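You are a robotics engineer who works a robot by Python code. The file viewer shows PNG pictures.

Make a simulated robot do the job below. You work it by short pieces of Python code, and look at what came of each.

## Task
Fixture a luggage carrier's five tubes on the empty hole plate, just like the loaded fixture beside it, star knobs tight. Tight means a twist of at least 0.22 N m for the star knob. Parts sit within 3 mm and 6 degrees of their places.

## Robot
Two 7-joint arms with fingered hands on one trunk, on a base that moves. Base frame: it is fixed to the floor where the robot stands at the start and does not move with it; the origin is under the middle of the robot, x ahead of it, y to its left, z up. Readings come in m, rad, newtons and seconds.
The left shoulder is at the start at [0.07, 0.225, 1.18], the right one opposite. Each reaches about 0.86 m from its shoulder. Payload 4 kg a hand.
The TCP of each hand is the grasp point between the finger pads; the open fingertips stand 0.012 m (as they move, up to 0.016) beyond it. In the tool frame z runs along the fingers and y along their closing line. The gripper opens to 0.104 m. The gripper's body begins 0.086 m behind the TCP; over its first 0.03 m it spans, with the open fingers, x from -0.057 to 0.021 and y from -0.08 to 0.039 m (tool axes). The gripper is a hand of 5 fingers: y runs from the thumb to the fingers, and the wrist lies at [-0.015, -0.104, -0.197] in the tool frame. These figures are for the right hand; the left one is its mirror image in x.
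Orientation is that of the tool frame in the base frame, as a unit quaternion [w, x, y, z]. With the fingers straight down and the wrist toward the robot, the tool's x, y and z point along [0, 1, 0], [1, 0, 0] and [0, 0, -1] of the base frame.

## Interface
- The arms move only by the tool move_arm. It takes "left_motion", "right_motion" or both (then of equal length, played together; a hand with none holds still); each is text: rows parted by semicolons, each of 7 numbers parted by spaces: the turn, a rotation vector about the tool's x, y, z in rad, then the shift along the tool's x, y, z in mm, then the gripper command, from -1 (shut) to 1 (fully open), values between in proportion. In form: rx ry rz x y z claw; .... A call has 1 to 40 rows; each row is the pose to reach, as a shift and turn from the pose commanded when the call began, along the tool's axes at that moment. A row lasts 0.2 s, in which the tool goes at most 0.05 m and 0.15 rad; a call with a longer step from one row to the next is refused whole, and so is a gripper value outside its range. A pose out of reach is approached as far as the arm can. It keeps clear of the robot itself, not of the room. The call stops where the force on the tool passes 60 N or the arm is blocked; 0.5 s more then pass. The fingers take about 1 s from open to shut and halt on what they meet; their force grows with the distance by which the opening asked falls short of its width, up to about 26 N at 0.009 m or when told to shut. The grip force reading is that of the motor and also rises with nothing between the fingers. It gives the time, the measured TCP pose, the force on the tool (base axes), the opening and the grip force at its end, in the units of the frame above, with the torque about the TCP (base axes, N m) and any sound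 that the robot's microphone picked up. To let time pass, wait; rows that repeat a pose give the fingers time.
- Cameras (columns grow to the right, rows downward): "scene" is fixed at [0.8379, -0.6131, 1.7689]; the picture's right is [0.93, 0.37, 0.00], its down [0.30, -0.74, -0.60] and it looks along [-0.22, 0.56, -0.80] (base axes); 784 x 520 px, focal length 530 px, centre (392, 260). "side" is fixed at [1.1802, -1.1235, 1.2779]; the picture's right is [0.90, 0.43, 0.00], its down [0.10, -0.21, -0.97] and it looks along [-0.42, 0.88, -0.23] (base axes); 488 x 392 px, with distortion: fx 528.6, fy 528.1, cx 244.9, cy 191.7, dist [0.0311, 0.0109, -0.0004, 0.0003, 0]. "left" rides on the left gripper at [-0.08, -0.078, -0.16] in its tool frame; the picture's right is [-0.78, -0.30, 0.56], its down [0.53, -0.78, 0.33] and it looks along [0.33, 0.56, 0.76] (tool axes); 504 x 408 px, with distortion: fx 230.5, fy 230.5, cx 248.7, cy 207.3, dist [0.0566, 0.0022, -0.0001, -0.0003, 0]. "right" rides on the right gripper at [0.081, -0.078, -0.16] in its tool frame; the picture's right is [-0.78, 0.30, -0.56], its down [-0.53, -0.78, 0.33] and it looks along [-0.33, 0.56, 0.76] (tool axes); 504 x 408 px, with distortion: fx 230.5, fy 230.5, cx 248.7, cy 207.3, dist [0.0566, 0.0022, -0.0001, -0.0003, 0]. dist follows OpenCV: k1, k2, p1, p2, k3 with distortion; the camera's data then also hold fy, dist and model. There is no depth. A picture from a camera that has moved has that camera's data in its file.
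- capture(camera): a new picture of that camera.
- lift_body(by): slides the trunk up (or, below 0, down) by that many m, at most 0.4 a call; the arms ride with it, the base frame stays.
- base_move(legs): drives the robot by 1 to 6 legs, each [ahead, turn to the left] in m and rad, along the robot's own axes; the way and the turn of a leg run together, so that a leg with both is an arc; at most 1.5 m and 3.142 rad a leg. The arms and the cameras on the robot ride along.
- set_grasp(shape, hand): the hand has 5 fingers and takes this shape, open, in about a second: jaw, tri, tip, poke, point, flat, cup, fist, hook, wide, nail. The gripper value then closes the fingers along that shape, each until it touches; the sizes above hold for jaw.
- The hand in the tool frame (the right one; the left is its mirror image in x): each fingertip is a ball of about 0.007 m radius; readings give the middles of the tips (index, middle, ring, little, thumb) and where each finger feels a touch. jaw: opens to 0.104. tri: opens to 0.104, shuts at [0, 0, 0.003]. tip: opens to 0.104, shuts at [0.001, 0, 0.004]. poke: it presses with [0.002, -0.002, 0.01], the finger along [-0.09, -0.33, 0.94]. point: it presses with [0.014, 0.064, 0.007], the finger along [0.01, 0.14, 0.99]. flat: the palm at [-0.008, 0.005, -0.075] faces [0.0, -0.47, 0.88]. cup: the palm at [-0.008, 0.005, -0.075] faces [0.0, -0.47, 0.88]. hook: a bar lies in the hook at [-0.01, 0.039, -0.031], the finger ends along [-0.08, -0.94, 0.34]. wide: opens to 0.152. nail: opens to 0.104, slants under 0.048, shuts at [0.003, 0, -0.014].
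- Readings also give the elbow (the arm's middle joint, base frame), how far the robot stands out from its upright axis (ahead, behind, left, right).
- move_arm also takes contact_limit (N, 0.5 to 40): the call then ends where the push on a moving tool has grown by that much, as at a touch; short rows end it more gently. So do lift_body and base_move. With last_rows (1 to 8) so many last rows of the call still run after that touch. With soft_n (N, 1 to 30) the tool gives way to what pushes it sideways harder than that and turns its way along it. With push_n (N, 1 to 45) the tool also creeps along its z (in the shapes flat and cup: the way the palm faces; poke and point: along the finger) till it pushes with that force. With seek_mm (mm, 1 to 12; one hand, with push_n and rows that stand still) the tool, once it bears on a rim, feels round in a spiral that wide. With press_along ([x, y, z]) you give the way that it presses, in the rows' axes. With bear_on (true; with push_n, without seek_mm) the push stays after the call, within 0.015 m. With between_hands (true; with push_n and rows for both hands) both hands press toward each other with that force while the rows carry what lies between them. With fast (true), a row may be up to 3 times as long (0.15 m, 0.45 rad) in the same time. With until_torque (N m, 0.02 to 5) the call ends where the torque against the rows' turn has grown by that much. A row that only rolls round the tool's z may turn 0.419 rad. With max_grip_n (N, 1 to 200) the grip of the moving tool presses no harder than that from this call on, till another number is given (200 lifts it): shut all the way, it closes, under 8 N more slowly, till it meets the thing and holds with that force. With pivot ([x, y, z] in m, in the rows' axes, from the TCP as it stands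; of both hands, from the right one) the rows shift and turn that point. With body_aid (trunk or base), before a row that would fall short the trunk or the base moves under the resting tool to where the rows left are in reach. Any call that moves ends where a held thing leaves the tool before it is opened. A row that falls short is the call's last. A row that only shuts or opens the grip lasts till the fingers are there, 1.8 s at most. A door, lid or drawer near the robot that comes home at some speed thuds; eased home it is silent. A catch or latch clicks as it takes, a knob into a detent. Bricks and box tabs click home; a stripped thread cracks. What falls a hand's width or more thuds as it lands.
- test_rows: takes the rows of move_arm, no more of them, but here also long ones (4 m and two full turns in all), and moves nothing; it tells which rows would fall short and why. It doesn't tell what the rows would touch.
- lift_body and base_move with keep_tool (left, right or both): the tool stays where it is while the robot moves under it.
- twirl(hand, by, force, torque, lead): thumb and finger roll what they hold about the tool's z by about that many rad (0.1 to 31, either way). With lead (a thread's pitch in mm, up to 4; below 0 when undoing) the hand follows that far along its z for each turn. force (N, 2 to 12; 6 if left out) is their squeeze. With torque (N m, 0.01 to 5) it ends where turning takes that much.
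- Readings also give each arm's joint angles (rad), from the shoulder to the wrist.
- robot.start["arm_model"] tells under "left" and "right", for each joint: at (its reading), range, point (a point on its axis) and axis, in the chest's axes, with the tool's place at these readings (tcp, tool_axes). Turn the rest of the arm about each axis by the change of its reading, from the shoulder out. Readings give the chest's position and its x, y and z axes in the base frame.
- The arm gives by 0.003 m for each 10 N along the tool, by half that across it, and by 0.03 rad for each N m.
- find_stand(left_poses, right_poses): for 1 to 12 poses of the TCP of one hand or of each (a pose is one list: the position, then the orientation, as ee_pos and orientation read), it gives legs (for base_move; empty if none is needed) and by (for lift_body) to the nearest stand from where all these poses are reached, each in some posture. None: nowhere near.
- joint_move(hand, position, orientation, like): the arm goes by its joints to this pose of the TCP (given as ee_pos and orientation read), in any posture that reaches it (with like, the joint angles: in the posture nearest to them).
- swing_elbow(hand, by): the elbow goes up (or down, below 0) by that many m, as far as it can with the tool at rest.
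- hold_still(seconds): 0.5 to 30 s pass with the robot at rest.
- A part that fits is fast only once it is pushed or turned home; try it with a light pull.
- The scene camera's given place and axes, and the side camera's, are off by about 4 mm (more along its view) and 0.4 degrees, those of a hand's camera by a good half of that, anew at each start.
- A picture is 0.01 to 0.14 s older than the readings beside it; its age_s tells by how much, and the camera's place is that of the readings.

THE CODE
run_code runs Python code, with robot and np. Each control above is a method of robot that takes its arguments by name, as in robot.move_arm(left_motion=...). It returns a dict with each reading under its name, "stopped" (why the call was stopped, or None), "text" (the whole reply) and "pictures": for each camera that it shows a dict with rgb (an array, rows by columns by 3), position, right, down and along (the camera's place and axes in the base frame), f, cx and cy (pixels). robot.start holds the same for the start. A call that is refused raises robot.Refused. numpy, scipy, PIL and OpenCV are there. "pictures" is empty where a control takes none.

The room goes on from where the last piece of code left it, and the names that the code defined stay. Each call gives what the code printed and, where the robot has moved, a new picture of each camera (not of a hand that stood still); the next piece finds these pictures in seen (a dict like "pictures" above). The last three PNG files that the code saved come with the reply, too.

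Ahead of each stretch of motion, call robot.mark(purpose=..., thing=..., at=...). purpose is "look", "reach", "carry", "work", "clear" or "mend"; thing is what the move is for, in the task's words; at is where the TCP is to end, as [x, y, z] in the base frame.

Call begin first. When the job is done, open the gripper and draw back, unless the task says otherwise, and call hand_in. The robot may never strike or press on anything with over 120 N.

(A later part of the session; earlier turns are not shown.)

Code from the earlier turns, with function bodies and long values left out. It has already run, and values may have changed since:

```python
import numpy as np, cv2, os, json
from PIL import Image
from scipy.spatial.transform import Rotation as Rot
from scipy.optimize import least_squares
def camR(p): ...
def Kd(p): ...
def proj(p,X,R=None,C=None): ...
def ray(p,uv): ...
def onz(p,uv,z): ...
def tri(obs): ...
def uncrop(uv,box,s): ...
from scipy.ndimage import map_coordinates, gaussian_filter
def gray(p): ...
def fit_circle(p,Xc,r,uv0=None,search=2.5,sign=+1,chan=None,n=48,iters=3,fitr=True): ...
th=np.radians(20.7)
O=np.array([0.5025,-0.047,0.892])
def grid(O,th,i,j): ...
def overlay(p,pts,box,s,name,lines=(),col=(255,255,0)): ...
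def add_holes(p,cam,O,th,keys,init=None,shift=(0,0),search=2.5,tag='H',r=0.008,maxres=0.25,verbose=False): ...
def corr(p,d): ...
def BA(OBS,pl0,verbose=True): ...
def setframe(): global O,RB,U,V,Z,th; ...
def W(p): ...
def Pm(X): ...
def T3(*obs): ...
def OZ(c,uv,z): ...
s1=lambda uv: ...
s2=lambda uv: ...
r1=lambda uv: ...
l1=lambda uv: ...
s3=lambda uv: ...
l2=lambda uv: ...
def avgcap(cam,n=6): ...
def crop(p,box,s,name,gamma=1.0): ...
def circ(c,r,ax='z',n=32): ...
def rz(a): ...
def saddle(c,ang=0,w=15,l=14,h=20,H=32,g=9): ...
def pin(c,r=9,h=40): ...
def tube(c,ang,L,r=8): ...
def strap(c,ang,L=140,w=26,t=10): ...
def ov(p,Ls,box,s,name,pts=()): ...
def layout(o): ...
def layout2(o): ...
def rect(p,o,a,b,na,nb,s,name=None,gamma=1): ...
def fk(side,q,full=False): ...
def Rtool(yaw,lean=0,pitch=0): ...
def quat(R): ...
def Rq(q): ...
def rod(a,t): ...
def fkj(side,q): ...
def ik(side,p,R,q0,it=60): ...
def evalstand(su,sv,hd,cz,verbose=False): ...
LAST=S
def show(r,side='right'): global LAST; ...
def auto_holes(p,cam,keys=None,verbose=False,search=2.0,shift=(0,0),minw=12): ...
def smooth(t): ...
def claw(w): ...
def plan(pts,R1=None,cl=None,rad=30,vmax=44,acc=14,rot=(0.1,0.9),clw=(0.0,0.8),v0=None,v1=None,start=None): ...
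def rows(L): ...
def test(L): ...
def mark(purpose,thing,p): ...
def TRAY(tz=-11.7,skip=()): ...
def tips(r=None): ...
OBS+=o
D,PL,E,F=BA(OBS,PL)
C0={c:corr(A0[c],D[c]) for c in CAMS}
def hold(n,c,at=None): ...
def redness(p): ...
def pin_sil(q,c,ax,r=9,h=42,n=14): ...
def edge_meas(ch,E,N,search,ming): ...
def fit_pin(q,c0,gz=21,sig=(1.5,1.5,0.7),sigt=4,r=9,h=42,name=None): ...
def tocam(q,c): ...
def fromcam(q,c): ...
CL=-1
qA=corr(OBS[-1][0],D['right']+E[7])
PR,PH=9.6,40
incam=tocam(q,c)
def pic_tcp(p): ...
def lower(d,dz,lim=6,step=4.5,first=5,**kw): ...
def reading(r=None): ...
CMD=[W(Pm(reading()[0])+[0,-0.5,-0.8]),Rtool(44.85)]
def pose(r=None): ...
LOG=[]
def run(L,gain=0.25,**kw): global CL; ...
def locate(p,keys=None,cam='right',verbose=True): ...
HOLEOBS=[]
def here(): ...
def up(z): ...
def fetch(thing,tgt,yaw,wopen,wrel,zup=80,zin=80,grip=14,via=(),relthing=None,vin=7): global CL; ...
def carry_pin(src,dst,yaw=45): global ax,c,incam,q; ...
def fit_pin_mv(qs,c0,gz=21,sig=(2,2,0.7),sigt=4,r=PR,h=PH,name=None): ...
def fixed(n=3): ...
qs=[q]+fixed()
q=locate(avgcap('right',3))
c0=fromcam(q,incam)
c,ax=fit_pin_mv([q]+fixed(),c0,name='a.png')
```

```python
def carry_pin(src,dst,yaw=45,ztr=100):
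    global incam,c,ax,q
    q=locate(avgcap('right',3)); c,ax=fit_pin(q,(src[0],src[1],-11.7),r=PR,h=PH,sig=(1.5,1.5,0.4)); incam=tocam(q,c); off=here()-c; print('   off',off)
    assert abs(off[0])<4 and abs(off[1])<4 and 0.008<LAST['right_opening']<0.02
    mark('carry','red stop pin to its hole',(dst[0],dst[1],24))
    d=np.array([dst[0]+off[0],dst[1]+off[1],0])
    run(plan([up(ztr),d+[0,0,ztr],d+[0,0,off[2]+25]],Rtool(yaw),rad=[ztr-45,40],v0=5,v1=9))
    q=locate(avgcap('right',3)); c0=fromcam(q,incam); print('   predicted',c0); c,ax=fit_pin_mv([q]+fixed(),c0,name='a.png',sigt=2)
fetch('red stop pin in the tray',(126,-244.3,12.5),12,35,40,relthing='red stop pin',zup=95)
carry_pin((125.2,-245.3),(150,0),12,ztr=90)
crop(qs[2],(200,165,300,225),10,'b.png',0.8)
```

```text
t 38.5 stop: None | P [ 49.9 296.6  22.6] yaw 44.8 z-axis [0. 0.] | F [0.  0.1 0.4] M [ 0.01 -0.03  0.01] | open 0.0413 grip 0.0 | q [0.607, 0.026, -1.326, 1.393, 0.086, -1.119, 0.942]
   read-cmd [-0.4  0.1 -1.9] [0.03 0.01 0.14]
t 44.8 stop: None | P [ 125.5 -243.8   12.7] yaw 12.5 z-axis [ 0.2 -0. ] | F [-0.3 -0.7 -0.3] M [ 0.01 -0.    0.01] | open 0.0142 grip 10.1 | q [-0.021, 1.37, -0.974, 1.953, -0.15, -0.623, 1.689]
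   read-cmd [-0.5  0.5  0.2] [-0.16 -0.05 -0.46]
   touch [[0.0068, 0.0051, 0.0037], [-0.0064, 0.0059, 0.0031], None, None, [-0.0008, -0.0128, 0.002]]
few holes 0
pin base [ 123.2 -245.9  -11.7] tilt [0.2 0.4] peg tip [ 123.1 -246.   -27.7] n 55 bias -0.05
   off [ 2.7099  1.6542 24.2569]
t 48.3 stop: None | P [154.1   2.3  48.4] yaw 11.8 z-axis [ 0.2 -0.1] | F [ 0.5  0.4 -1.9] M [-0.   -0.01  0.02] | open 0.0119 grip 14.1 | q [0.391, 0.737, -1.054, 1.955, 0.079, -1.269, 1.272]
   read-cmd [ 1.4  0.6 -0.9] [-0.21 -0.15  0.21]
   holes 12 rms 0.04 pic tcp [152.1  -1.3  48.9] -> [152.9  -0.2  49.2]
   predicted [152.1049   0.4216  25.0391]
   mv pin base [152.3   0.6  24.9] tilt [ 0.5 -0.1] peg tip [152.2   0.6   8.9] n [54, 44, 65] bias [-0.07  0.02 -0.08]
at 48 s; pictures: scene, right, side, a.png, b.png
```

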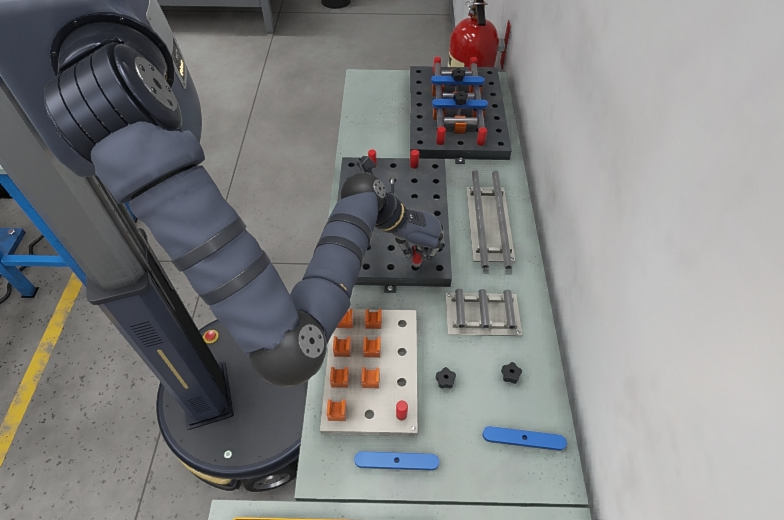

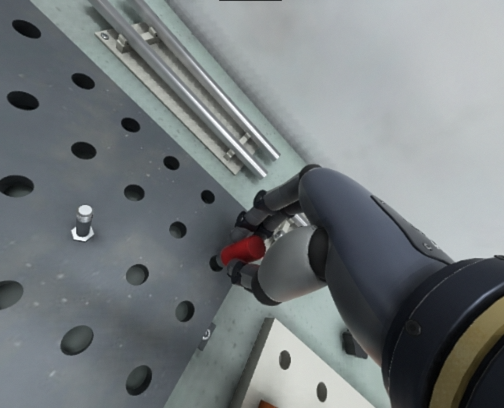

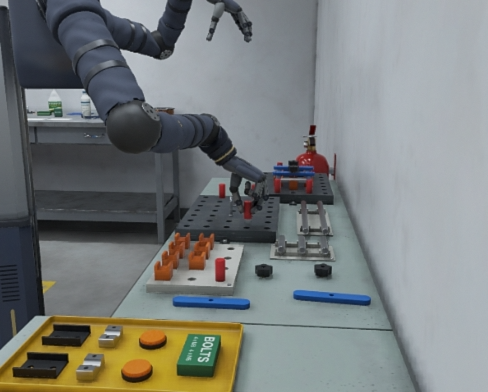

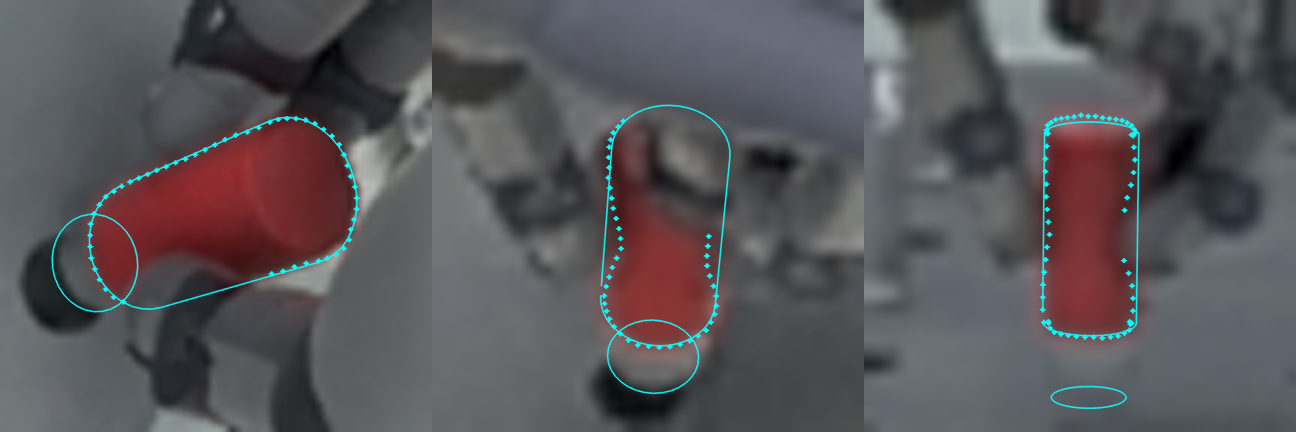

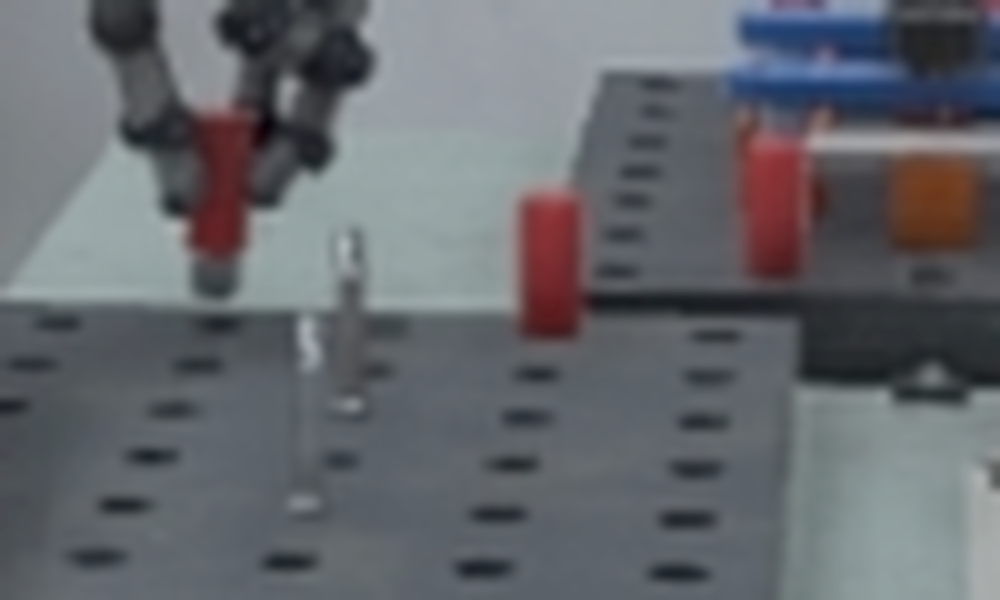

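```python
sd=fixed(4)[1]
pt,Rt=reading(); yv=Rt[:,1]@RB; xv=Rt[:,0]@RB
im=rect(sd,Pm(pt)-yv*70+[0,0,100],yv,(0,0,-1),140,130,7,gamma=0.6).copy()
for k in range(0,141,10): cv2.line(im,(k*7,0),(k*7,910),(0,255,255) if k==70 else (255,255,0),1) if k%10==0 else 0
for k in range(0,131,10): cv2.line(im,(0,k*7),(980,k*7),(0,255,255) if k==100 else (255,255,0),1)
Image.fromarray(im).save('b.png'); print(LAST['right_fingertips'])
def seat_pin(dst):
    global q,c,ax
    tip=c-ax*10
    r=lower(np.array(dst)-tip[:2],c[2]+1.2,first=4.5)
    q=locate(avgcap('right',3)); c0=fromcam(q,incam); c,ax=fit_pin_mv([q]+fixed(),c0,sigt=2)
    assert not r['stopped'] or c[2]<1.5
    assert c[2]<2 and np.hypot(*(c[:2]-dst))<2
seat_pin((150,0))
def carry_pin(src,dst,yaw=45,ztr=100):
    global incam,c,ax,q
    q=locate(avgcap('right',3)); c,ax=fit_pin(q,(src[0],src[1],-11.7),r=PR,h=PH,sig=(2.5,2.5,0.4)); incam=tocam(q,c); off=here()-[src[0],src[1],-11.7]; print('   off',off)
    assert abs(off[0])<4 and abs(off[1])<4 and 0.008<LAST['right_opening']<0.02
    mark('carry','red stop pin to its hole',(dst[0],dst[1],24))
    d=np.array([dst[0]+off[0],dst[1]+off[1],0])
    run(plan([up(ztr),d+[0,0,ztr],d+[0,0,off[2]+25]],Rtool(yaw),rad=[ztr-50,35],v0=5,v1=9))
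    q=locate(avgcap('right',3)); c0=fromcam(q,incam); print('   predicted',c0); c,ax=fit_pin_mv([q]+fixed(),c0,name='a.png',sigt=2)
fetch('red stop pin in the tray',(125.2,-304.8,12.5),12,35,40,relthing='red stop pin',zup=80,zin=70)
carry_pin((125.2,-305.3),(50,0),12,ztr=90)
```

```text
[[0.0089, 0.0087, 0.0025], [-0.0096, 0.0099, 0.0027], [-0.0239, -0.0044, -0.0648], [-0.0375, -0.0059, -0.0706], [-0.0011, -0.0167, 0.0028]]
t 49.9 stop: None | P [150.5   0.5  23.4] yaw 11.8 z-axis [0.2 0.1] | F [ 0.1 -0.1  1.4] M [ 0.01 -0.05 -0.03] | open 0.012 grip 14.3 | q [0.361, 0.716, -1.065, 1.892, 0.033, -1.211, 1.29]
   read-cmd [-0.3 -0.7  0.4] [-0.2   0.05  0.16]
   holes 11 rms 0.04 pic tcp [150.3  -2.1  24.3] -> [150.6  -0.9  25. ]
   mv pin base [150.   -0.2   0.9] tilt [0.2 0.2] peg tip [150.   -0.3 -15.1] n [52, 41, 65] bias [ 0.01 -0.08 -0.18]
t 51.4 stop: None | P [151.    0.4  22.5] yaw 11.8 z-axis [ 0.2 -0. ] | F [-0.5 -0.8  0.2] M [-0.03 -0.04  0.03] | open 0.0413 grip 0.1 | q [0.361, 0.714, -1.066, 1.888, 0.031, -1.21, 1.29]
   read-cmd [ 0.3 -0.6 -0.6] [-0.05 -0.02  0.12]
t 56.4 stop: None | P [ 126.1 -304.8   12.9] yaw 11.8 z-axis [ 0.2 -0. ] | F [ 0.7  0.7 -0.5] M [0.   0.01 0.  ] | open 0.0122 grip 9.7 | q [-0.073, 1.484, -1.005, 1.869, -0.347, -0.475, 1.957]
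   read-cmd [0.9 0.  0.4] [-0.16 -0.05  0.21]
   touch [[0.0061, 0.0064, 0.004], [-0.0066, 0.0046, 0.0041], None, None, [0.0004, -0.012, 0.003]]
few holes 0
pin base [ 124.2 -306.5  -11.7] tilt [ 1.2 -0.2] peg tip [ 123.9 -306.4  -27.7] n 56 bias -0.03
   off [ 0.1364  0.5049 24.2553]
t 60.0 stop: None | P [50.7 -0.5 48.7] yaw 12.3 z-axis [ 0.1 -0.1] | F [ 0.1  0.2 -1.3] M [-0.02 -0.03 -0.01] | open 0.0113 grip 14.0 | q [0.199, 0.728, -1.115, 2.175, -0.148, -1.429, 1.368]
   read-cmd [ 0.6 -1.  -0.6] [-0.06 -0.1  -0.3 ]
   holes 23 rms 0.06 pic tcp [49.9 -4.4 50.1] -> [50.1 -2.2 50.1]
   predicted [49.4839 -0.5714 24.8906]
   mv pin base [49.6 -0.7 25.6] tilt [0.9 0.1] peg tip [49.4 -0.7  9.6] n [56, 26, 63] bias [-0.04  0.01 -0.03]
at 60 s; pictures: scene, right, side, b.png, a.png
```

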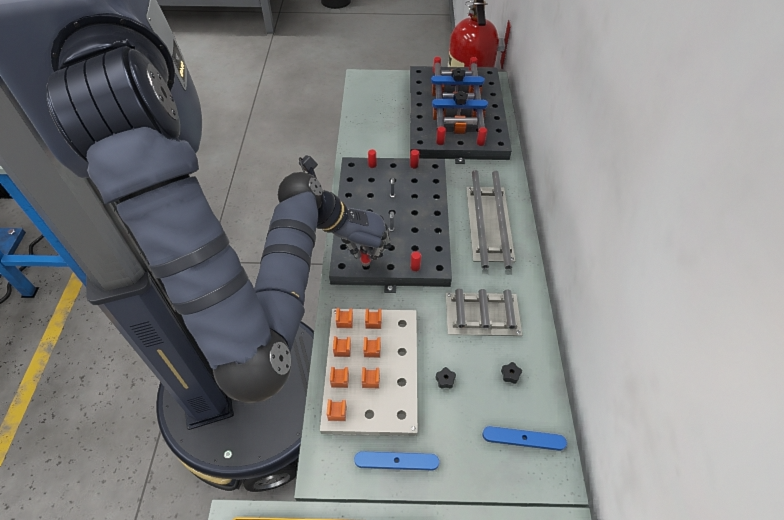

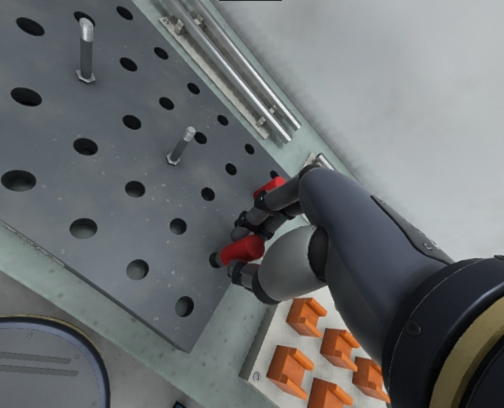

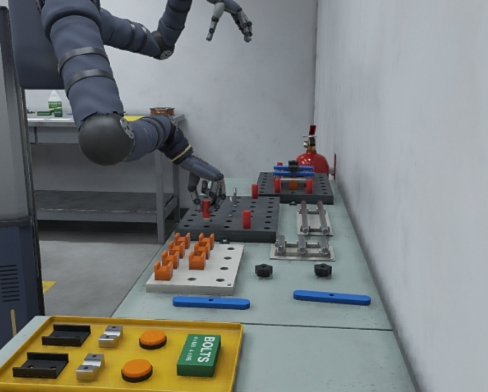

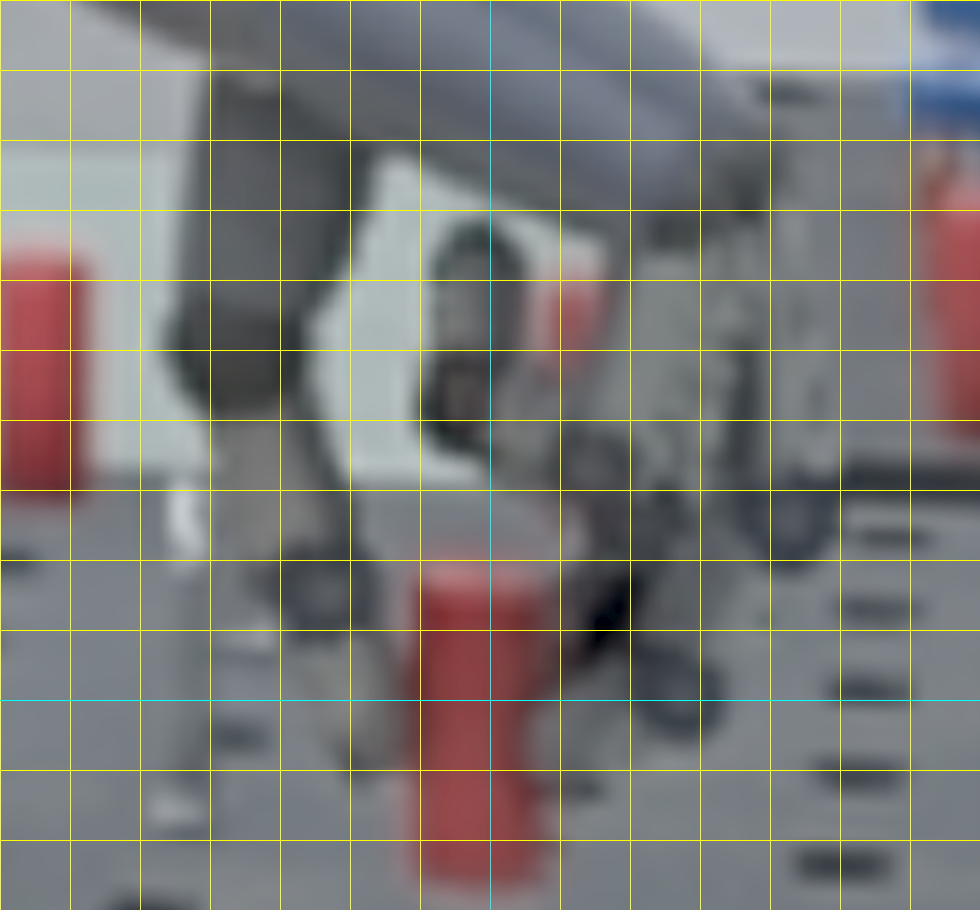

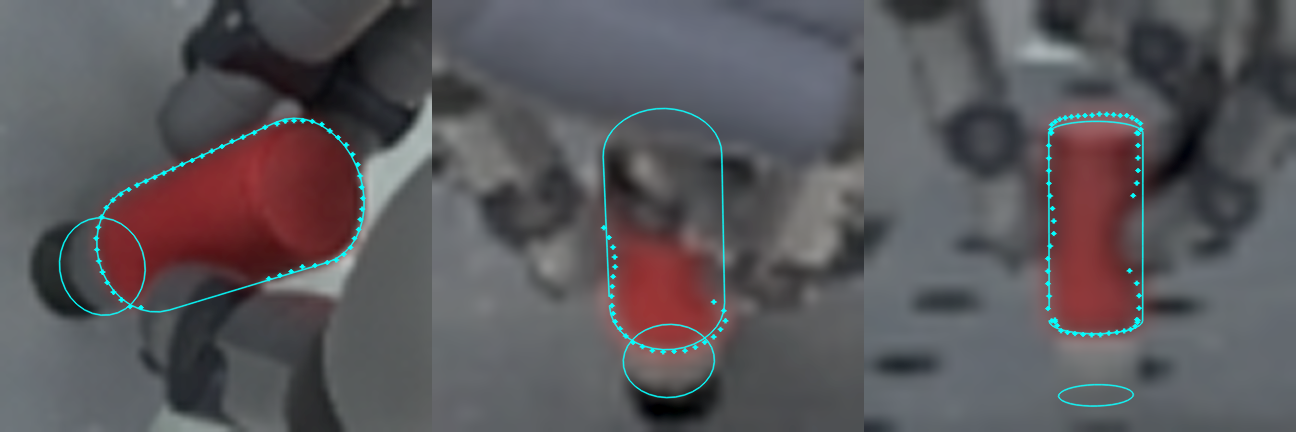

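```python
seat_pin((50,0))
def chain(segs,start=None):
    L=[]; st=pose() if start is None else start
    for pts,R in segs:
        L+=plan(pts,R,start=st,vmax=90,acc=100); st=L[-1][:2]
    return L
def simulate(L,q0=None,show_every=3):
    q=np.array(LAST['right_joint angles'] if q0 is None else q0); c=np.array(LAST['chest position']); Rc=np.array(LAST['chest axes']).T
    for k,(p,R,_) in enumerate(L):
        q,e,m,P=ik('right',Rc.T@(p-c),Rc.T@R,q,12)
        if k%show_every==0 or k==len(L)-1: print(Pm(p).round(),q.round(2),round(e,4))
for src in[(70,-125),(15,-125),(15,-305)]:
    L=plan([up(80),(src[0],src[1],70),(src[0],src[1],5)],Rtool(90)); test(L)
simulate(L)
```

```text
t 61.7 stop: None | P [51.   0.8 24.7] yaw 12.3 z-axis [ 0.2 -0. ] | F [-0.5  0.1  2.4] M [ 0.   -0.02  0.  ] | open 0.0111 grip 14.2 | q [0.178, 0.709, -1.126, 2.096, -0.185, -1.363, 1.388]
   read-cmd [ 0.1 -0.1  2.3] [-0.14 -0.02 -0.23]
   holes 16 rms 0.06 pic tcp [49.  -2.3 25.2] -> [50.1 -0.9 25.1]
   mv pin base [49.9  0.2  1. ] tilt [-0.2  0.6] peg tip [ 49.9   0.  -15. ] n [54, 24, 63] bias [ 0.16 -0.02 -0.06]
15 rows: every row is in reach
right fingertips at the last pose, as now bent (base frame): [[0.604, -0.134, 0.891], [0.622, -0.129, 0.89], [0.641, -0.136, 0.96], [0.653, -0.133, 0.964], [0.623, -0.156, 0.891]]
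15 rows: every row is in reach
right fingertips at the last pose, as now bent (base frame): [[0.553, -0.154, 0.891], [0.571, -0.148, 0.89], [0.59, -0.156, 0.96], [0.601, -0.152, 0.964], [0.571, -0.175, 0.891]]
16 rows: every row is in reach
right fingertips at the last pose, as now bent (base frame): [[0.616, -0.322, 0.891], [0.634, -0.316, 0.89], [0.653, -0.324, 0.96], [0.664, -0.321, 0.964], [0.634, -0.344, 0.891]]
[51.  1. 31.] [ 0.18  0.71 -1.12  2.12 -0.18 -1.38  1.38] 0.0
[ 45. -51.  78.] [ 0.15  0.99 -1.07  2.34 -0.06 -1.25  1.29] 0.0
[  35. -132.   76.] [ 0.09  1.41 -1.1   2.31 -0.06 -0.64  1.19] 0.0
[  27. -206.   73.] [ 0.06  1.64 -1.14  2.16 -0.11 -0.09  1.01] 0.0
[  16. -297.   63.] [ 0.07  1.71 -1.21  1.9  -0.22  0.42  0.8 ] 0.0
[  15. -305.    5.] [ 0.05  1.54 -1.22  1.71 -0.31  0.46  0.78] 0.0
at 62 s; pictures: scene, right, side
```

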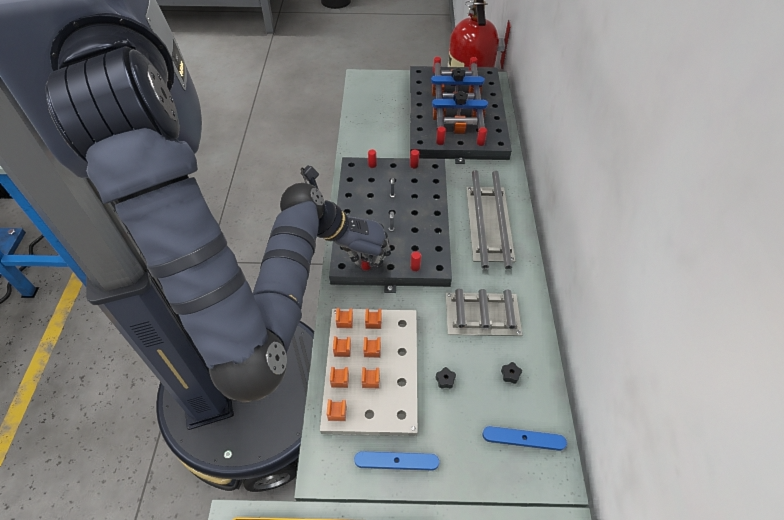

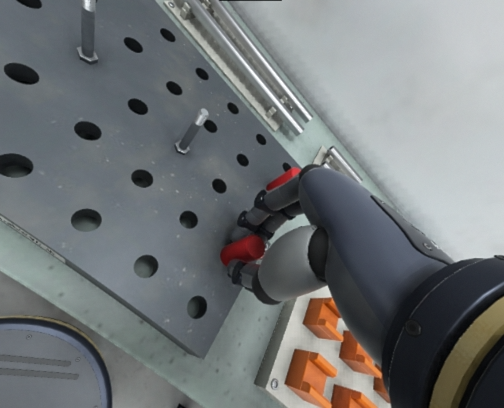

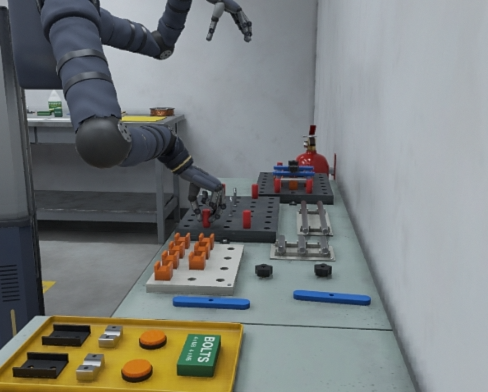

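```python
def orange(p):
    a=p['rgb'].astype(float); return a[...,0]-a[...,2]
SD=dict(w=14.5,l=13.,h=20.,H=32.,g=9.,cx=2.5,cz=4.)
def sad_parts(d=None):
    d=SD if d is None else d; w,l,h,H,g,cx,cz=[d[k] for k in('w','l','h','H','g','cx','cz')]
    profs=[[(-w,0),(w,0),(w,h),(-w,h)]]+[[(s*g,h-5),(s*w,h-5),(s*w,H),(s*(g+cx),H),(s*g,H-cz)] for s in(1,-1)]
    parts=[];edges=[]
    for pr in profs:
        n=len(pr); Vx=np.array([(x,s*l,z) for s in(-1,1) for x,z in pr],float); parts.append(Vx)
        edges+=[(Vx[o+i],Vx[o+(i+1)%n]) for o in(0,n) for i in range(n)]+[(Vx[i],Vx[i+n]) for i in range(n)]
    return parts,edges
def samples(edges,ns=None):
    P=[];T=[]
    for k,(a,b) in enumerate(edges):
        n=ns[k] if ns else max(1,int(np.linalg.norm(b-a)/2.2))
        for t in(np.arange(n)+.5)/n: P.append(a+(b-a)*t); T.append((b-a)/np.linalg.norm(b-a))
    return np.array(P),np.array(T)
def sil_select(q,parts,P,T,xf):
    hulls=[cv2.convexHull(proj(q,W(xf(v))).astype(np.float32)) for v in parts]
    E=proj(q,W(xf(P))); t=proj(q,W(xf(P+T*0.1)))-E; N=np.c_[t[:,1],-t[:,0]]; N/=np.linalg.norm(N,axis=1)[:,None]+1e-12
    ins=lambda X:np.array([max(cv2.pointPolygonTest(h,(float(x),float(y)),False) for h in hulls)>0 for x,y in X])
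    a,b=ins(E+0.15*N),ins(E-0.15*N); N[a]*=-1; ok=(a!=b)&~ins(E+1.5*N)
    H_,W_=q['rgb'].shape[:2]; ok&=(E[:,0]>4)&(E[:,0]<W_-4)&(E[:,1]>4)&(E[:,1]<H_-4)
    return np.where(ok)[0],E[ok],N[ok]
def fit_model(qs,parts,edges,chan,c0,R0,pivot,sig=(2,2,0.7),sigr=(3,3,3),name=None,searches=(4,3,2,1.5),ming=8,label='',hw=40,extra=None,wt=None):
    P,T=samples(edges); chs=[gaussian_filter(chan(q),0.6) for q in qs]; pivot=np.array(pivot,float); g0=np.array(c0,float)+R0@pivot
    def RT(x):
        R=Rot.from_rotvec(np.radians(x[3:6])).as_matrix()@R0; return R,g0+x[:3]-R@pivot
    def XF(x): R,c=RT(x); return lambda v:v@R.T+c
    x=np.zeros(6+len(qs)); wt=wt or [0.3]*len(qs)
    for search in searches:
        ms=[]
        for i,(q,ch) in enumerate(zip(qs,chs)):
            idx,E,N=sil_select(q,parts,P,T,XF(x)); Mq,w=edge_meas(ch,E,N,search if q['f']<300 else min(search,1.5),ming); ms.append((idx[w],N[w],Mq[w]))
        f=lambda x:np.concatenate([(((proj(q,W(XF(x)(P[idx])))-Mq)*N).sum(1)+x[6+i])/wt[i] for i,(q,(idx,N,Mq)) in enumerate(zip(qs,ms)) if len(idx)]+[x[:3]/np.array(sig),x[3:6]/np.array(sigr),x[6:]/0.2])
        x=least_squares(f,x,loss='cauchy').x
    R,c=RT(x)
    if name:
        ims=[]
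        for i,q in enumerate(qs):
            m=proj(q,W(g0))[0].astype(int); h=hw if q['f']<300 else hw//2; H_,W_=q['rgb'].shape[:2]; m=np.clip(m,h,[W_-h,H_-h])
            overlay(q,ms[i][2],(m[0]-h,m[1]-h,m[0]+h,m[1]+h),max(1,240//h),'t.tmp.png',[proj(q,W(XF(x)(np.array(e)))) for e in list(edges)+(extra or [])],col=(0,255,255)); ims.append(cv2.resize(np.array(Image.open('t.tmp.png')),(480,480))); os.remove('t.tmp.png')
        Image.fromarray((255*(np.hstack(ims)/255.)**0.75).astype(np.uint8)).save(name)
    print('   fit',label,c.round(1),'tilt',np.degrees(R[:2,2]).round(1),'yaw',np.degrees(np.arctan2(R[1,0],R[0,0])).round(1),'n',[len(m[0]) for m in ms],'bias',x[6:].round(2))
    return c,R
# calibrate sizes on the close picture
sads=[(15,-125),(70,-125),(70,-185)]; views=[qA,corr(OBS[-1][0],D['right']+E[7])][:1]+[q,C0['right']]
keys=list(SD); ns=[max(1,int(np.linalg.norm(b-a)/2.2)) for a,b in sad_parts()[1]]
x=np.r_[[SD[k] for k in keys],np.zeros(3*len(sads)),np.zeros(2*len(views))]; x00=x.copy()
def xf_(x,j): return lambda v:v@rz(x[7+3*j+2]).T+[sads[j][0]+.2+x[7+3*j],sads[j][1]-.3+x[8+3*j],-11.7]
for it in range(3):
    parts,edges=sad_parts(dict(zip(keys,x[:7]))); P,T=samples(edges,ns); ms=[]
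    for i,vq in enumerate(views):
        ch=gaussian_filter(orange(vq),0.6)
        for j in range(len(sads)):
            idx,E_,N=sil_select(vq,parts,P,T,xf_(x,j))
            if len(idx): Mq,w=edge_meas(ch,E_,N,2,8); ms.append((i,j,idx[w],N[w],Mq[w]))
    def f(x):
        P,_=samples(sad_parts(dict(zip(keys,x[:7])))[1],ns)
        return np.concatenate([((proj(views[i],W(xf_(x,j)(P[idx])))+x[16+2*i:18+2*i]-Mq)*N).sum(1)/0.3 for i,j,idx,N,Mq in ms if len(idx)]+[(x-x00)/1.5])
    s=least_squares(f,x,loss='cauchy'); x=s.x
print(dict(zip(keys,x[:7].round(2))),x[7:].round(2))
SD=dict(zip(keys,x[:7])); SP,SE=sad_parts()
for k,sd_ in enumerate(sads): fit_model([qA],SP,SE,orange,(sd_[0],sd_[1],-11.7),np.eye(3),(0,0,14),name='abc'[k]+'.png',hw=48)
```

```text
{'w': np.float64(14.76), 'l': np.float64(12.73), 'h': np.float64(19.5), 'H': np.float64(29.37), 'g': np.float64(8.83), 'cx': np.float64(1.5), 'cz': np.float64(2.39)} [-0.75 -1.71 -0.32 -0.78 -1.93 -0.2  -0.65 -1.98 -0.32 -0.39 -2.46 -0.72 -1.57 -0.85 -0.88]
   fit  [  14.8 -125.2   -8.1] tilt [ 0.1 -0.1] yaw -0.0 n [64] bias [0.21]
   fit  [  70.1 -125.4  -11.6] tilt [-0.5  0.3] yaw 0.2 n [88] bias [0.37]
   fit  [  69.6 -185.2  -10.5] tilt [ 0.2 -0.2] yaw -0.1 n [80] bias [0.12]
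at 62 s; pictures: a.png, b.png, c.png
```

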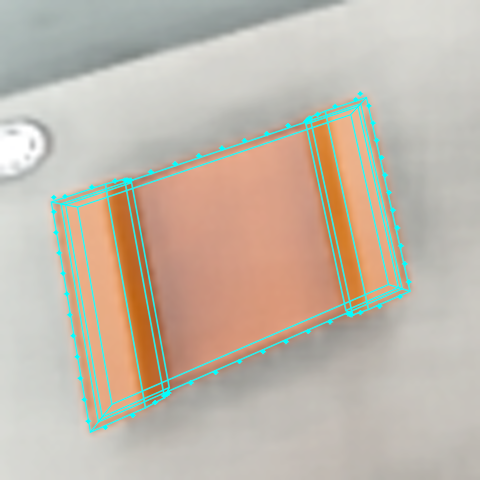

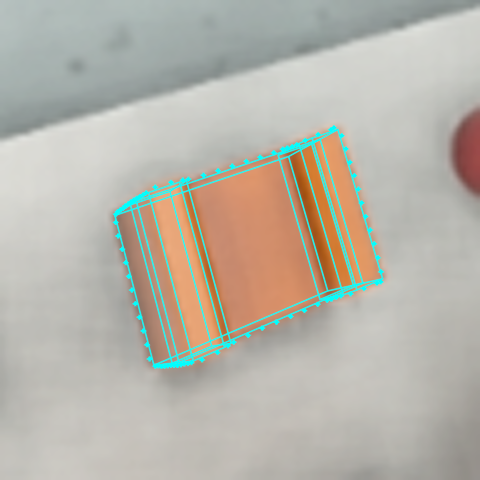

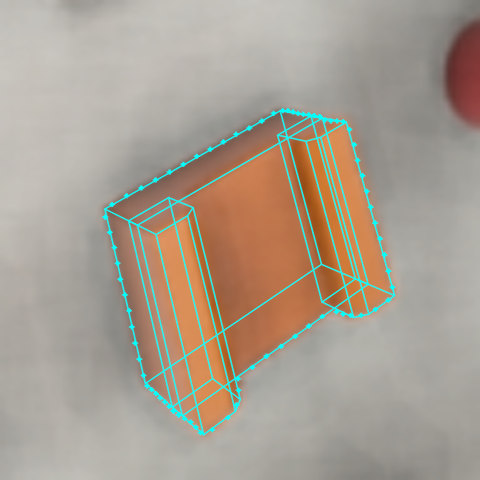

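```python
SD=dict(w=14.8,l=13.,h=20.,H=32.,g=9.,cx=3.,cz=3.)
def sad_parts(d=None):
    d=SD if d is None else d; w,l,h,H,g,cx,cz=[d[k] for k in('w','l','h','H','g','cx','cz')]
    profs=[[(-w,0),(w,0),(w,h),(-w,h)]]+[[(s*g,h-5),(s*w,h-5),(s*w,H-cz),(s*(g+cx),H),(s*g,H-cz)] for s in(1,-1)]
    parts=[];edges=[]
    for pr in profs:
        n=len(pr); Vx=np.array([(x,s*l,z) for s in(-1,1) for x,z in pr],float); parts.append(Vx)
        edges+=[(Vx[o+i],Vx[o+(i+1)%n]) for o in(0,n) for i in range(n)]+[(Vx[i],Vx[i+n]) for i in range(n)]
    return parts,edges
views=[qA,q,C0['right'],C0['scene']]
ns=[max(1,int(np.linalg.norm(b-a)/2.2)) for a,b in sad_parts()[1]]
x=np.r_[[SD[k] for k in keys],np.zeros(3*len(sads)),np.zeros(2*len(views))]; x00=x.copy(); sg=np.r_[[1.5]*7,[0.2]*9,[0.1]*2,[0.5]*4,[0.1]*2]
for it in range(3):
    parts,edges=sad_parts(dict(zip(keys,x[:7]))); P,T=samples(edges,ns); ms=[]
    for i,vq in enumerate(views):
        ch=gaussian_filter(orange(vq),0.6)
        for j in range(len(sads)):
            idx,E_,N=sil_select(vq,parts,P,T,xf_(x,j))
            if len(idx): Mq,w=edge_meas(ch,E_,N,2,8); ms.append((i,j,idx[w],N[w],Mq[w]))
    def f(x):
        P,_=samples(sad_parts(dict(zip(keys,x[:7])))[1],ns)
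        return np.concatenate([((proj(views[i],W(xf_(x,j)(P[idx])))+x[16+2*i:18+2*i]-Mq)*N).sum(1)/0.3 for i,j,idx,N,Mq in ms if len(idx)]+[(x-x00)/sg*3])
    s=least_squares(f,x,loss='soft_l1'); x=s.x
print(dict(zip(keys,x[:7].round(2))),x[7:].round(2))
SD=dict(zip(keys,x[:7])); SP,SE=sad_parts()
for k,sd_ in enumerate(sads): fit_model([qA],SP,SE,orange,(sd_[0],sd_[1],-11.7),np.eye(3),(0,0,14),name='abc'[k]+'.png',hw=48)
for u,v in[(u,v) for u in(15,70) for v in(-125,-185,-245,-305) if (u,v)!=(70,-305)]: fit_model([C0['right'],C0['scene']],SP,SE,orange,(u,v,-11.7),np.eye(3),(0,0,14),sigr=(.5,.5,3),searches=(2,1.5))
```

```text
{'w': np.float64(14.86), 'l': np.float64(12.84), 'h': np.float64(19.31), 'H': np.float64(29.53), 'g': np.float64(8.98), 'cx': np.float64(3.51), 'cz': np.float64(0.55)} [-0.41  0.02 -0.01 -0.26 -0.    0.01 -0.27 -0.2  -0.01  0.01 -0.    0.35 -0.02  0.17 -0.41 -0.05 -0.29]
   fit  [  14.4 -125.2   -8.5] tilt [ 0.8 -0. ] yaw -0.0 n [62] bias [0.11]
   fit  [  70.1 -125.4  -11.6] tilt [-0.   0.4] yaw 0.1 n [86] bias [0.21]
   fit  [  69.8 -185.4  -11.2] tilt [ 0.5 -0.5] yaw -0.2 n [79] bias [0.06]
   fit  [  14.7 -126.4   -9.8] tilt [0.4 3.9] yaw -0.5 n [82, 91] bias [-0.23 -0.32]
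   fit  [  14.3 -185.2  -10.4] tilt [ 1.8 -0.1] yaw 1.1 n [70, 92] bias [-0.35 -0.15]
   fit  [  14.4 -245.2  -10.7] tilt [ 1.6 -0.2] yaw 0.7 n [78, 92] bias [-0.37 -0.11]
   fit  [  14.6 -305.   -11.1] tilt [ 1.1 -0.2] yaw 0.6 n [80, 86] bias [-0.31 -0.13]
   fit  [  69.8 -125.7  -10.1] tilt [0.1 1.8] yaw -0.3 n [78, 103] bias [-0.26 -0.15]
   fit  [  69.9 -185.2  -10.5] tilt [ 0.2 -0. ] yaw -0.2 n [71, 99] bias [-0.33 -0.18]
   fit  [  69.7 -244.9  -10.9] tilt [ 0.8 -0.7] yaw 1.0 n [76, 129] bias [-0.34 -0.07]
at 62 s; pictures: a.png, b.png, c.png
```

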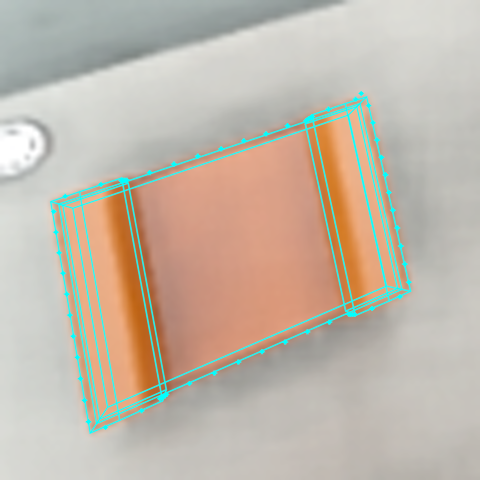

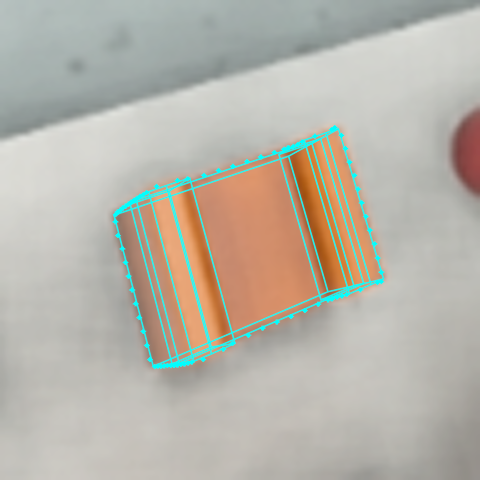

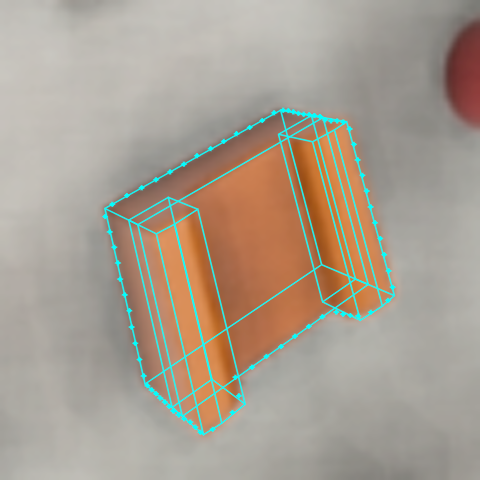

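```python
SD=dict(w=15.,l=13.,h=19.7,H=31.,g=9.,cx=3.,cz=1.8); SP,SE=sad_parts()
fetch('orange saddle in the tray',(70.2,-125,5.3),90,37,38,relthing='red stop pin',zup=80,zin=72,grip=16)
q=locate(avgcap('right',3)); c,Rs=fit_model([q],SP,SE,orange,(69.9,-125.3,-11.7),np.eye(3),(0,0,14),sig=(2.5,2.5,0.3),name='a.png')
print(LAST['right_fingertips'])
fx=fixed()
for pv in[(50,0),(150,0),(50,300),(150,300)]: fit_pin_mv([fx[1],fx[0]],pv+(0,),sig=(1,1,2),sigt=1)
```

```text
t 64.3 stop: None | P [50.9  0.8 24.6] yaw 12.3 z-axis [0. 0.] | F [0.9 0.8 0.4] M [-0.02  0.02  0.  ] | open 0.0379 grip 0.1 | q [0.178, 0.709, -1.126, 2.096, -0.183, -1.363, 1.388]
   read-cmd [ 0.  -0.1  1.7] [ 0.05  0.03 -0.17]
t 69.8 stop: None | P [  70.4 -125.8    3.8] yaw 90.1 z-axis [-0.1  0. ] | F [-0.5  0.3 -0.2] M [-0.01  0.01  0.01] | open 0.0215 grip 15.9 | q [0.66, 1.23, -1.571, 1.826, 1.712, -0.34, -1.056]
   read-cmd [ 0.2 -0.8 -1.5] [-0.02  0.11 -0.05]
   touch [[0.008, 0.0141, 0.0045], [-0.0084, 0.0125, 0.0043], None, None, [0.0003, -0.0128, 0.0031]]
   holes 26 rms 0.05 pic tcp [  73.7 -126.3    5. ] -> [  71.8 -127.4    5.1]
   fit  [  70.7 -124.8  -11.7] tilt [-1.6 -1.4] yaw -2.1 n [51] bias [-0.2]
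[[0.0077, 0.0178, 0.0044], [-0.0089, 0.018, 0.0033], [-0.0247, -0.0072, -0.0631], [-0.0358, -0.0072, -0.0685], [0.0002, -0.0174, 0.0031]]
   mv pin base [49.8 -0.   1.9] tilt [ 0.5 -0.7] peg tip [ 49.7   0.2 -14.1] n [30, 68] bias [ 0.03 -0.03]
   mv pin base [150.2  -0.1   1.4] tilt [-0.  -1.5] peg tip [150.2   0.3 -14.6] n [68, 68] bias [0.07 0.01]
   mv pin base [ 49.6 301.4  -0.8] tilt [ 0.5 -0.6] peg tip [ 49.5 301.6 -16.8] n [20, 68] bias [ 0.56 -0.19]
   mv pin base [149.3 301.9   1.1] tilt [ 0.5 -2.1] peg tip [149.2 302.5 -14.9] n [68, 68] bias [-0.14  0.03]
at 70 s; pictures: scene, right, side, a.png
```

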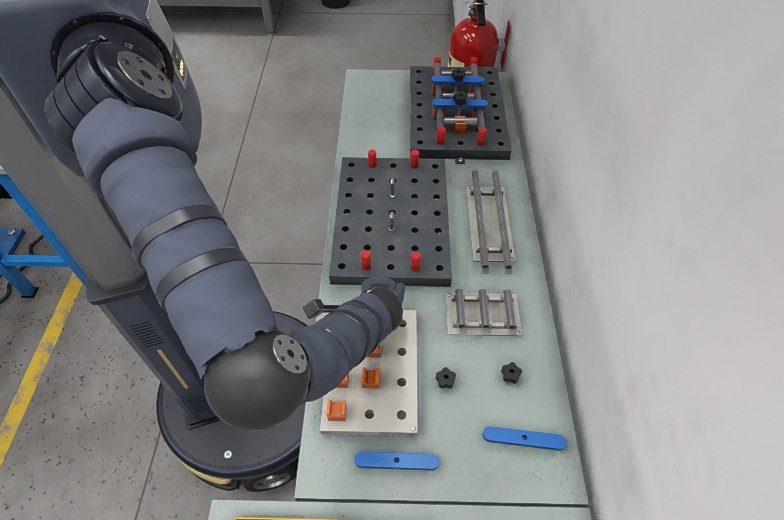

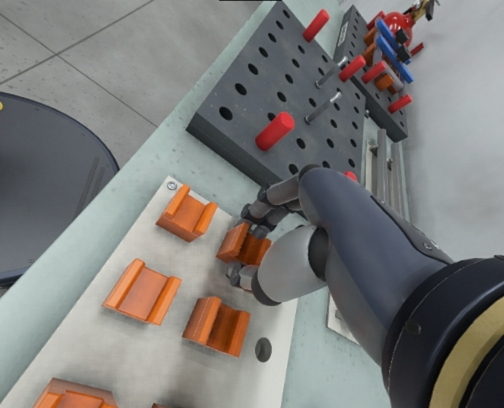

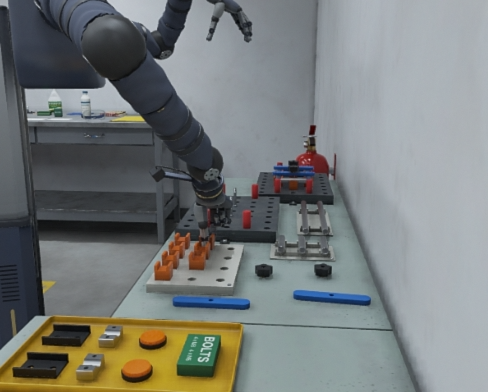

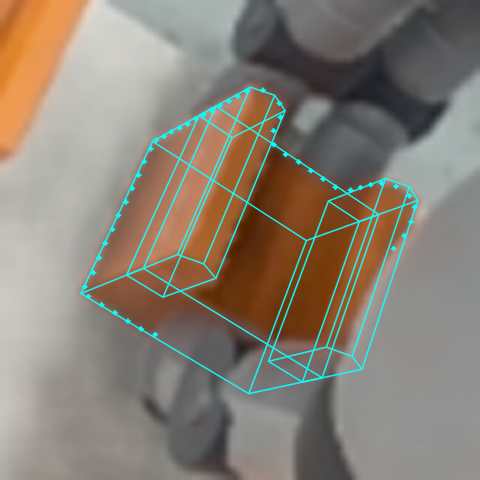

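```python
fit_pin(q,(50,0,0),r=PR,h=PH,sig=(0.3,0.3,2),sigt=0.5)
def cam_of(q): return camR(q)@RB   # plate axes -> camera axes
def carry_sad(src,dst,yaw,ztr=92,via=()):
    global incam,inR,c,Rs,q,want
    q=locate(avgcap('right',3)); c,Rs=fit_model([q],SP,SE,orange,(src[0],src[1],-11.7),np.eye(3),(0,0,14),sig=(2.5,2.5,0.3),sigr=(1,1,3))
    incam=tocam(q,c); inR=cam_of(q)@Rs; off=here()-[src[0],src[1],-11.7]; print('   off',off)
    assert abs(off[0])<4 and abs(off[1])<4 and 0.018<LAST['right_opening']<0.03
    mark('carry','orange saddle to its hole',(dst[0],dst[1],17))
    want=yaw-90; d=np.array([dst[0],dst[1],0])+rz(want)@[off[0],off[1],0]
    run(plan([up(ztr)]+list(via)+[d+[0,0,ztr],d+[0,0,off[2]+25]],Rtool(yaw),rad=[ztr-55]+[60]*len(via)+[20],v0=5,v1=8,rot=(0.15,0.8)))
    look_sad()
def look_sad(name='a.png'):
    global q,c,Rs
    q=locate(avgcap('right',3)); c0=fromcam(q,incam); R0=cam_of(q).T@inR; print('   predicted',c0.round(1))
    c,Rs=fit_model([q],SP,SE,orange,c0,R0,(0,0,14),sig=(2,2,0.4),sigr=(2,2,3),name=name); print('   peg',(c-Rs[:,2]*10).round(1))
carry_sad((69.9,-125.3),(150,200),90,ztr=105)
fx=fixed()
for k,f_ in enumerate(fx):
    m=proj(f_,W(c))[0].astype(int); ov(f_,[np.array(e)@Rs.T+c for e in SE],(m[0]-25,m[1]-25,m[0]+25,m[1]+25),12,'bc'[k]+'.png')
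```

```text
pin base [49.9 -0.   1.2] tilt [-0. -0.] peg tip [ 49.9  -0.  -14.8] n 68 bias 0.15
   holes 26 rms 0.04 pic tcp [  73.7 -126.3    5. ] -> [  71.8 -127.3    5.1]
   fit  [  70.7 -125.   -11.7] tilt [-1.6 -0.7] yaw -2.3 n [51] bias [-0.18]
   off [ 0.335   0.1799 16.7703]
t 73.9 stop: None | P [151.  198.8  40.9] yaw 90.1 z-axis [-0.1  0. ] | F [ 0.4  0.9 -0.8] M [-0.02  0.01  0.01] | open 0.021 grip 15.8 | q [0.941, 0.389, -1.478, 1.335, 1.257, -0.677, -0.363]
   read-cmd [ 0.7 -1.4 -0.9] [-0.02  0.11 -0.05]
   holes 13 rms 0.07 pic tcp [153.3 199.7  41.2] -> [153.2 198.7  41.2]
   predicted [152.1 201.   24.4]
   fit  [152.2 200.7  24.4] tilt [-0.3 -0.5] yaw 0.6 n [50] bias [-0.]
   peg [152.3 200.8  14.4]
at 74 s; pictures: scene, right, side, a.png, b.png, c.png
```

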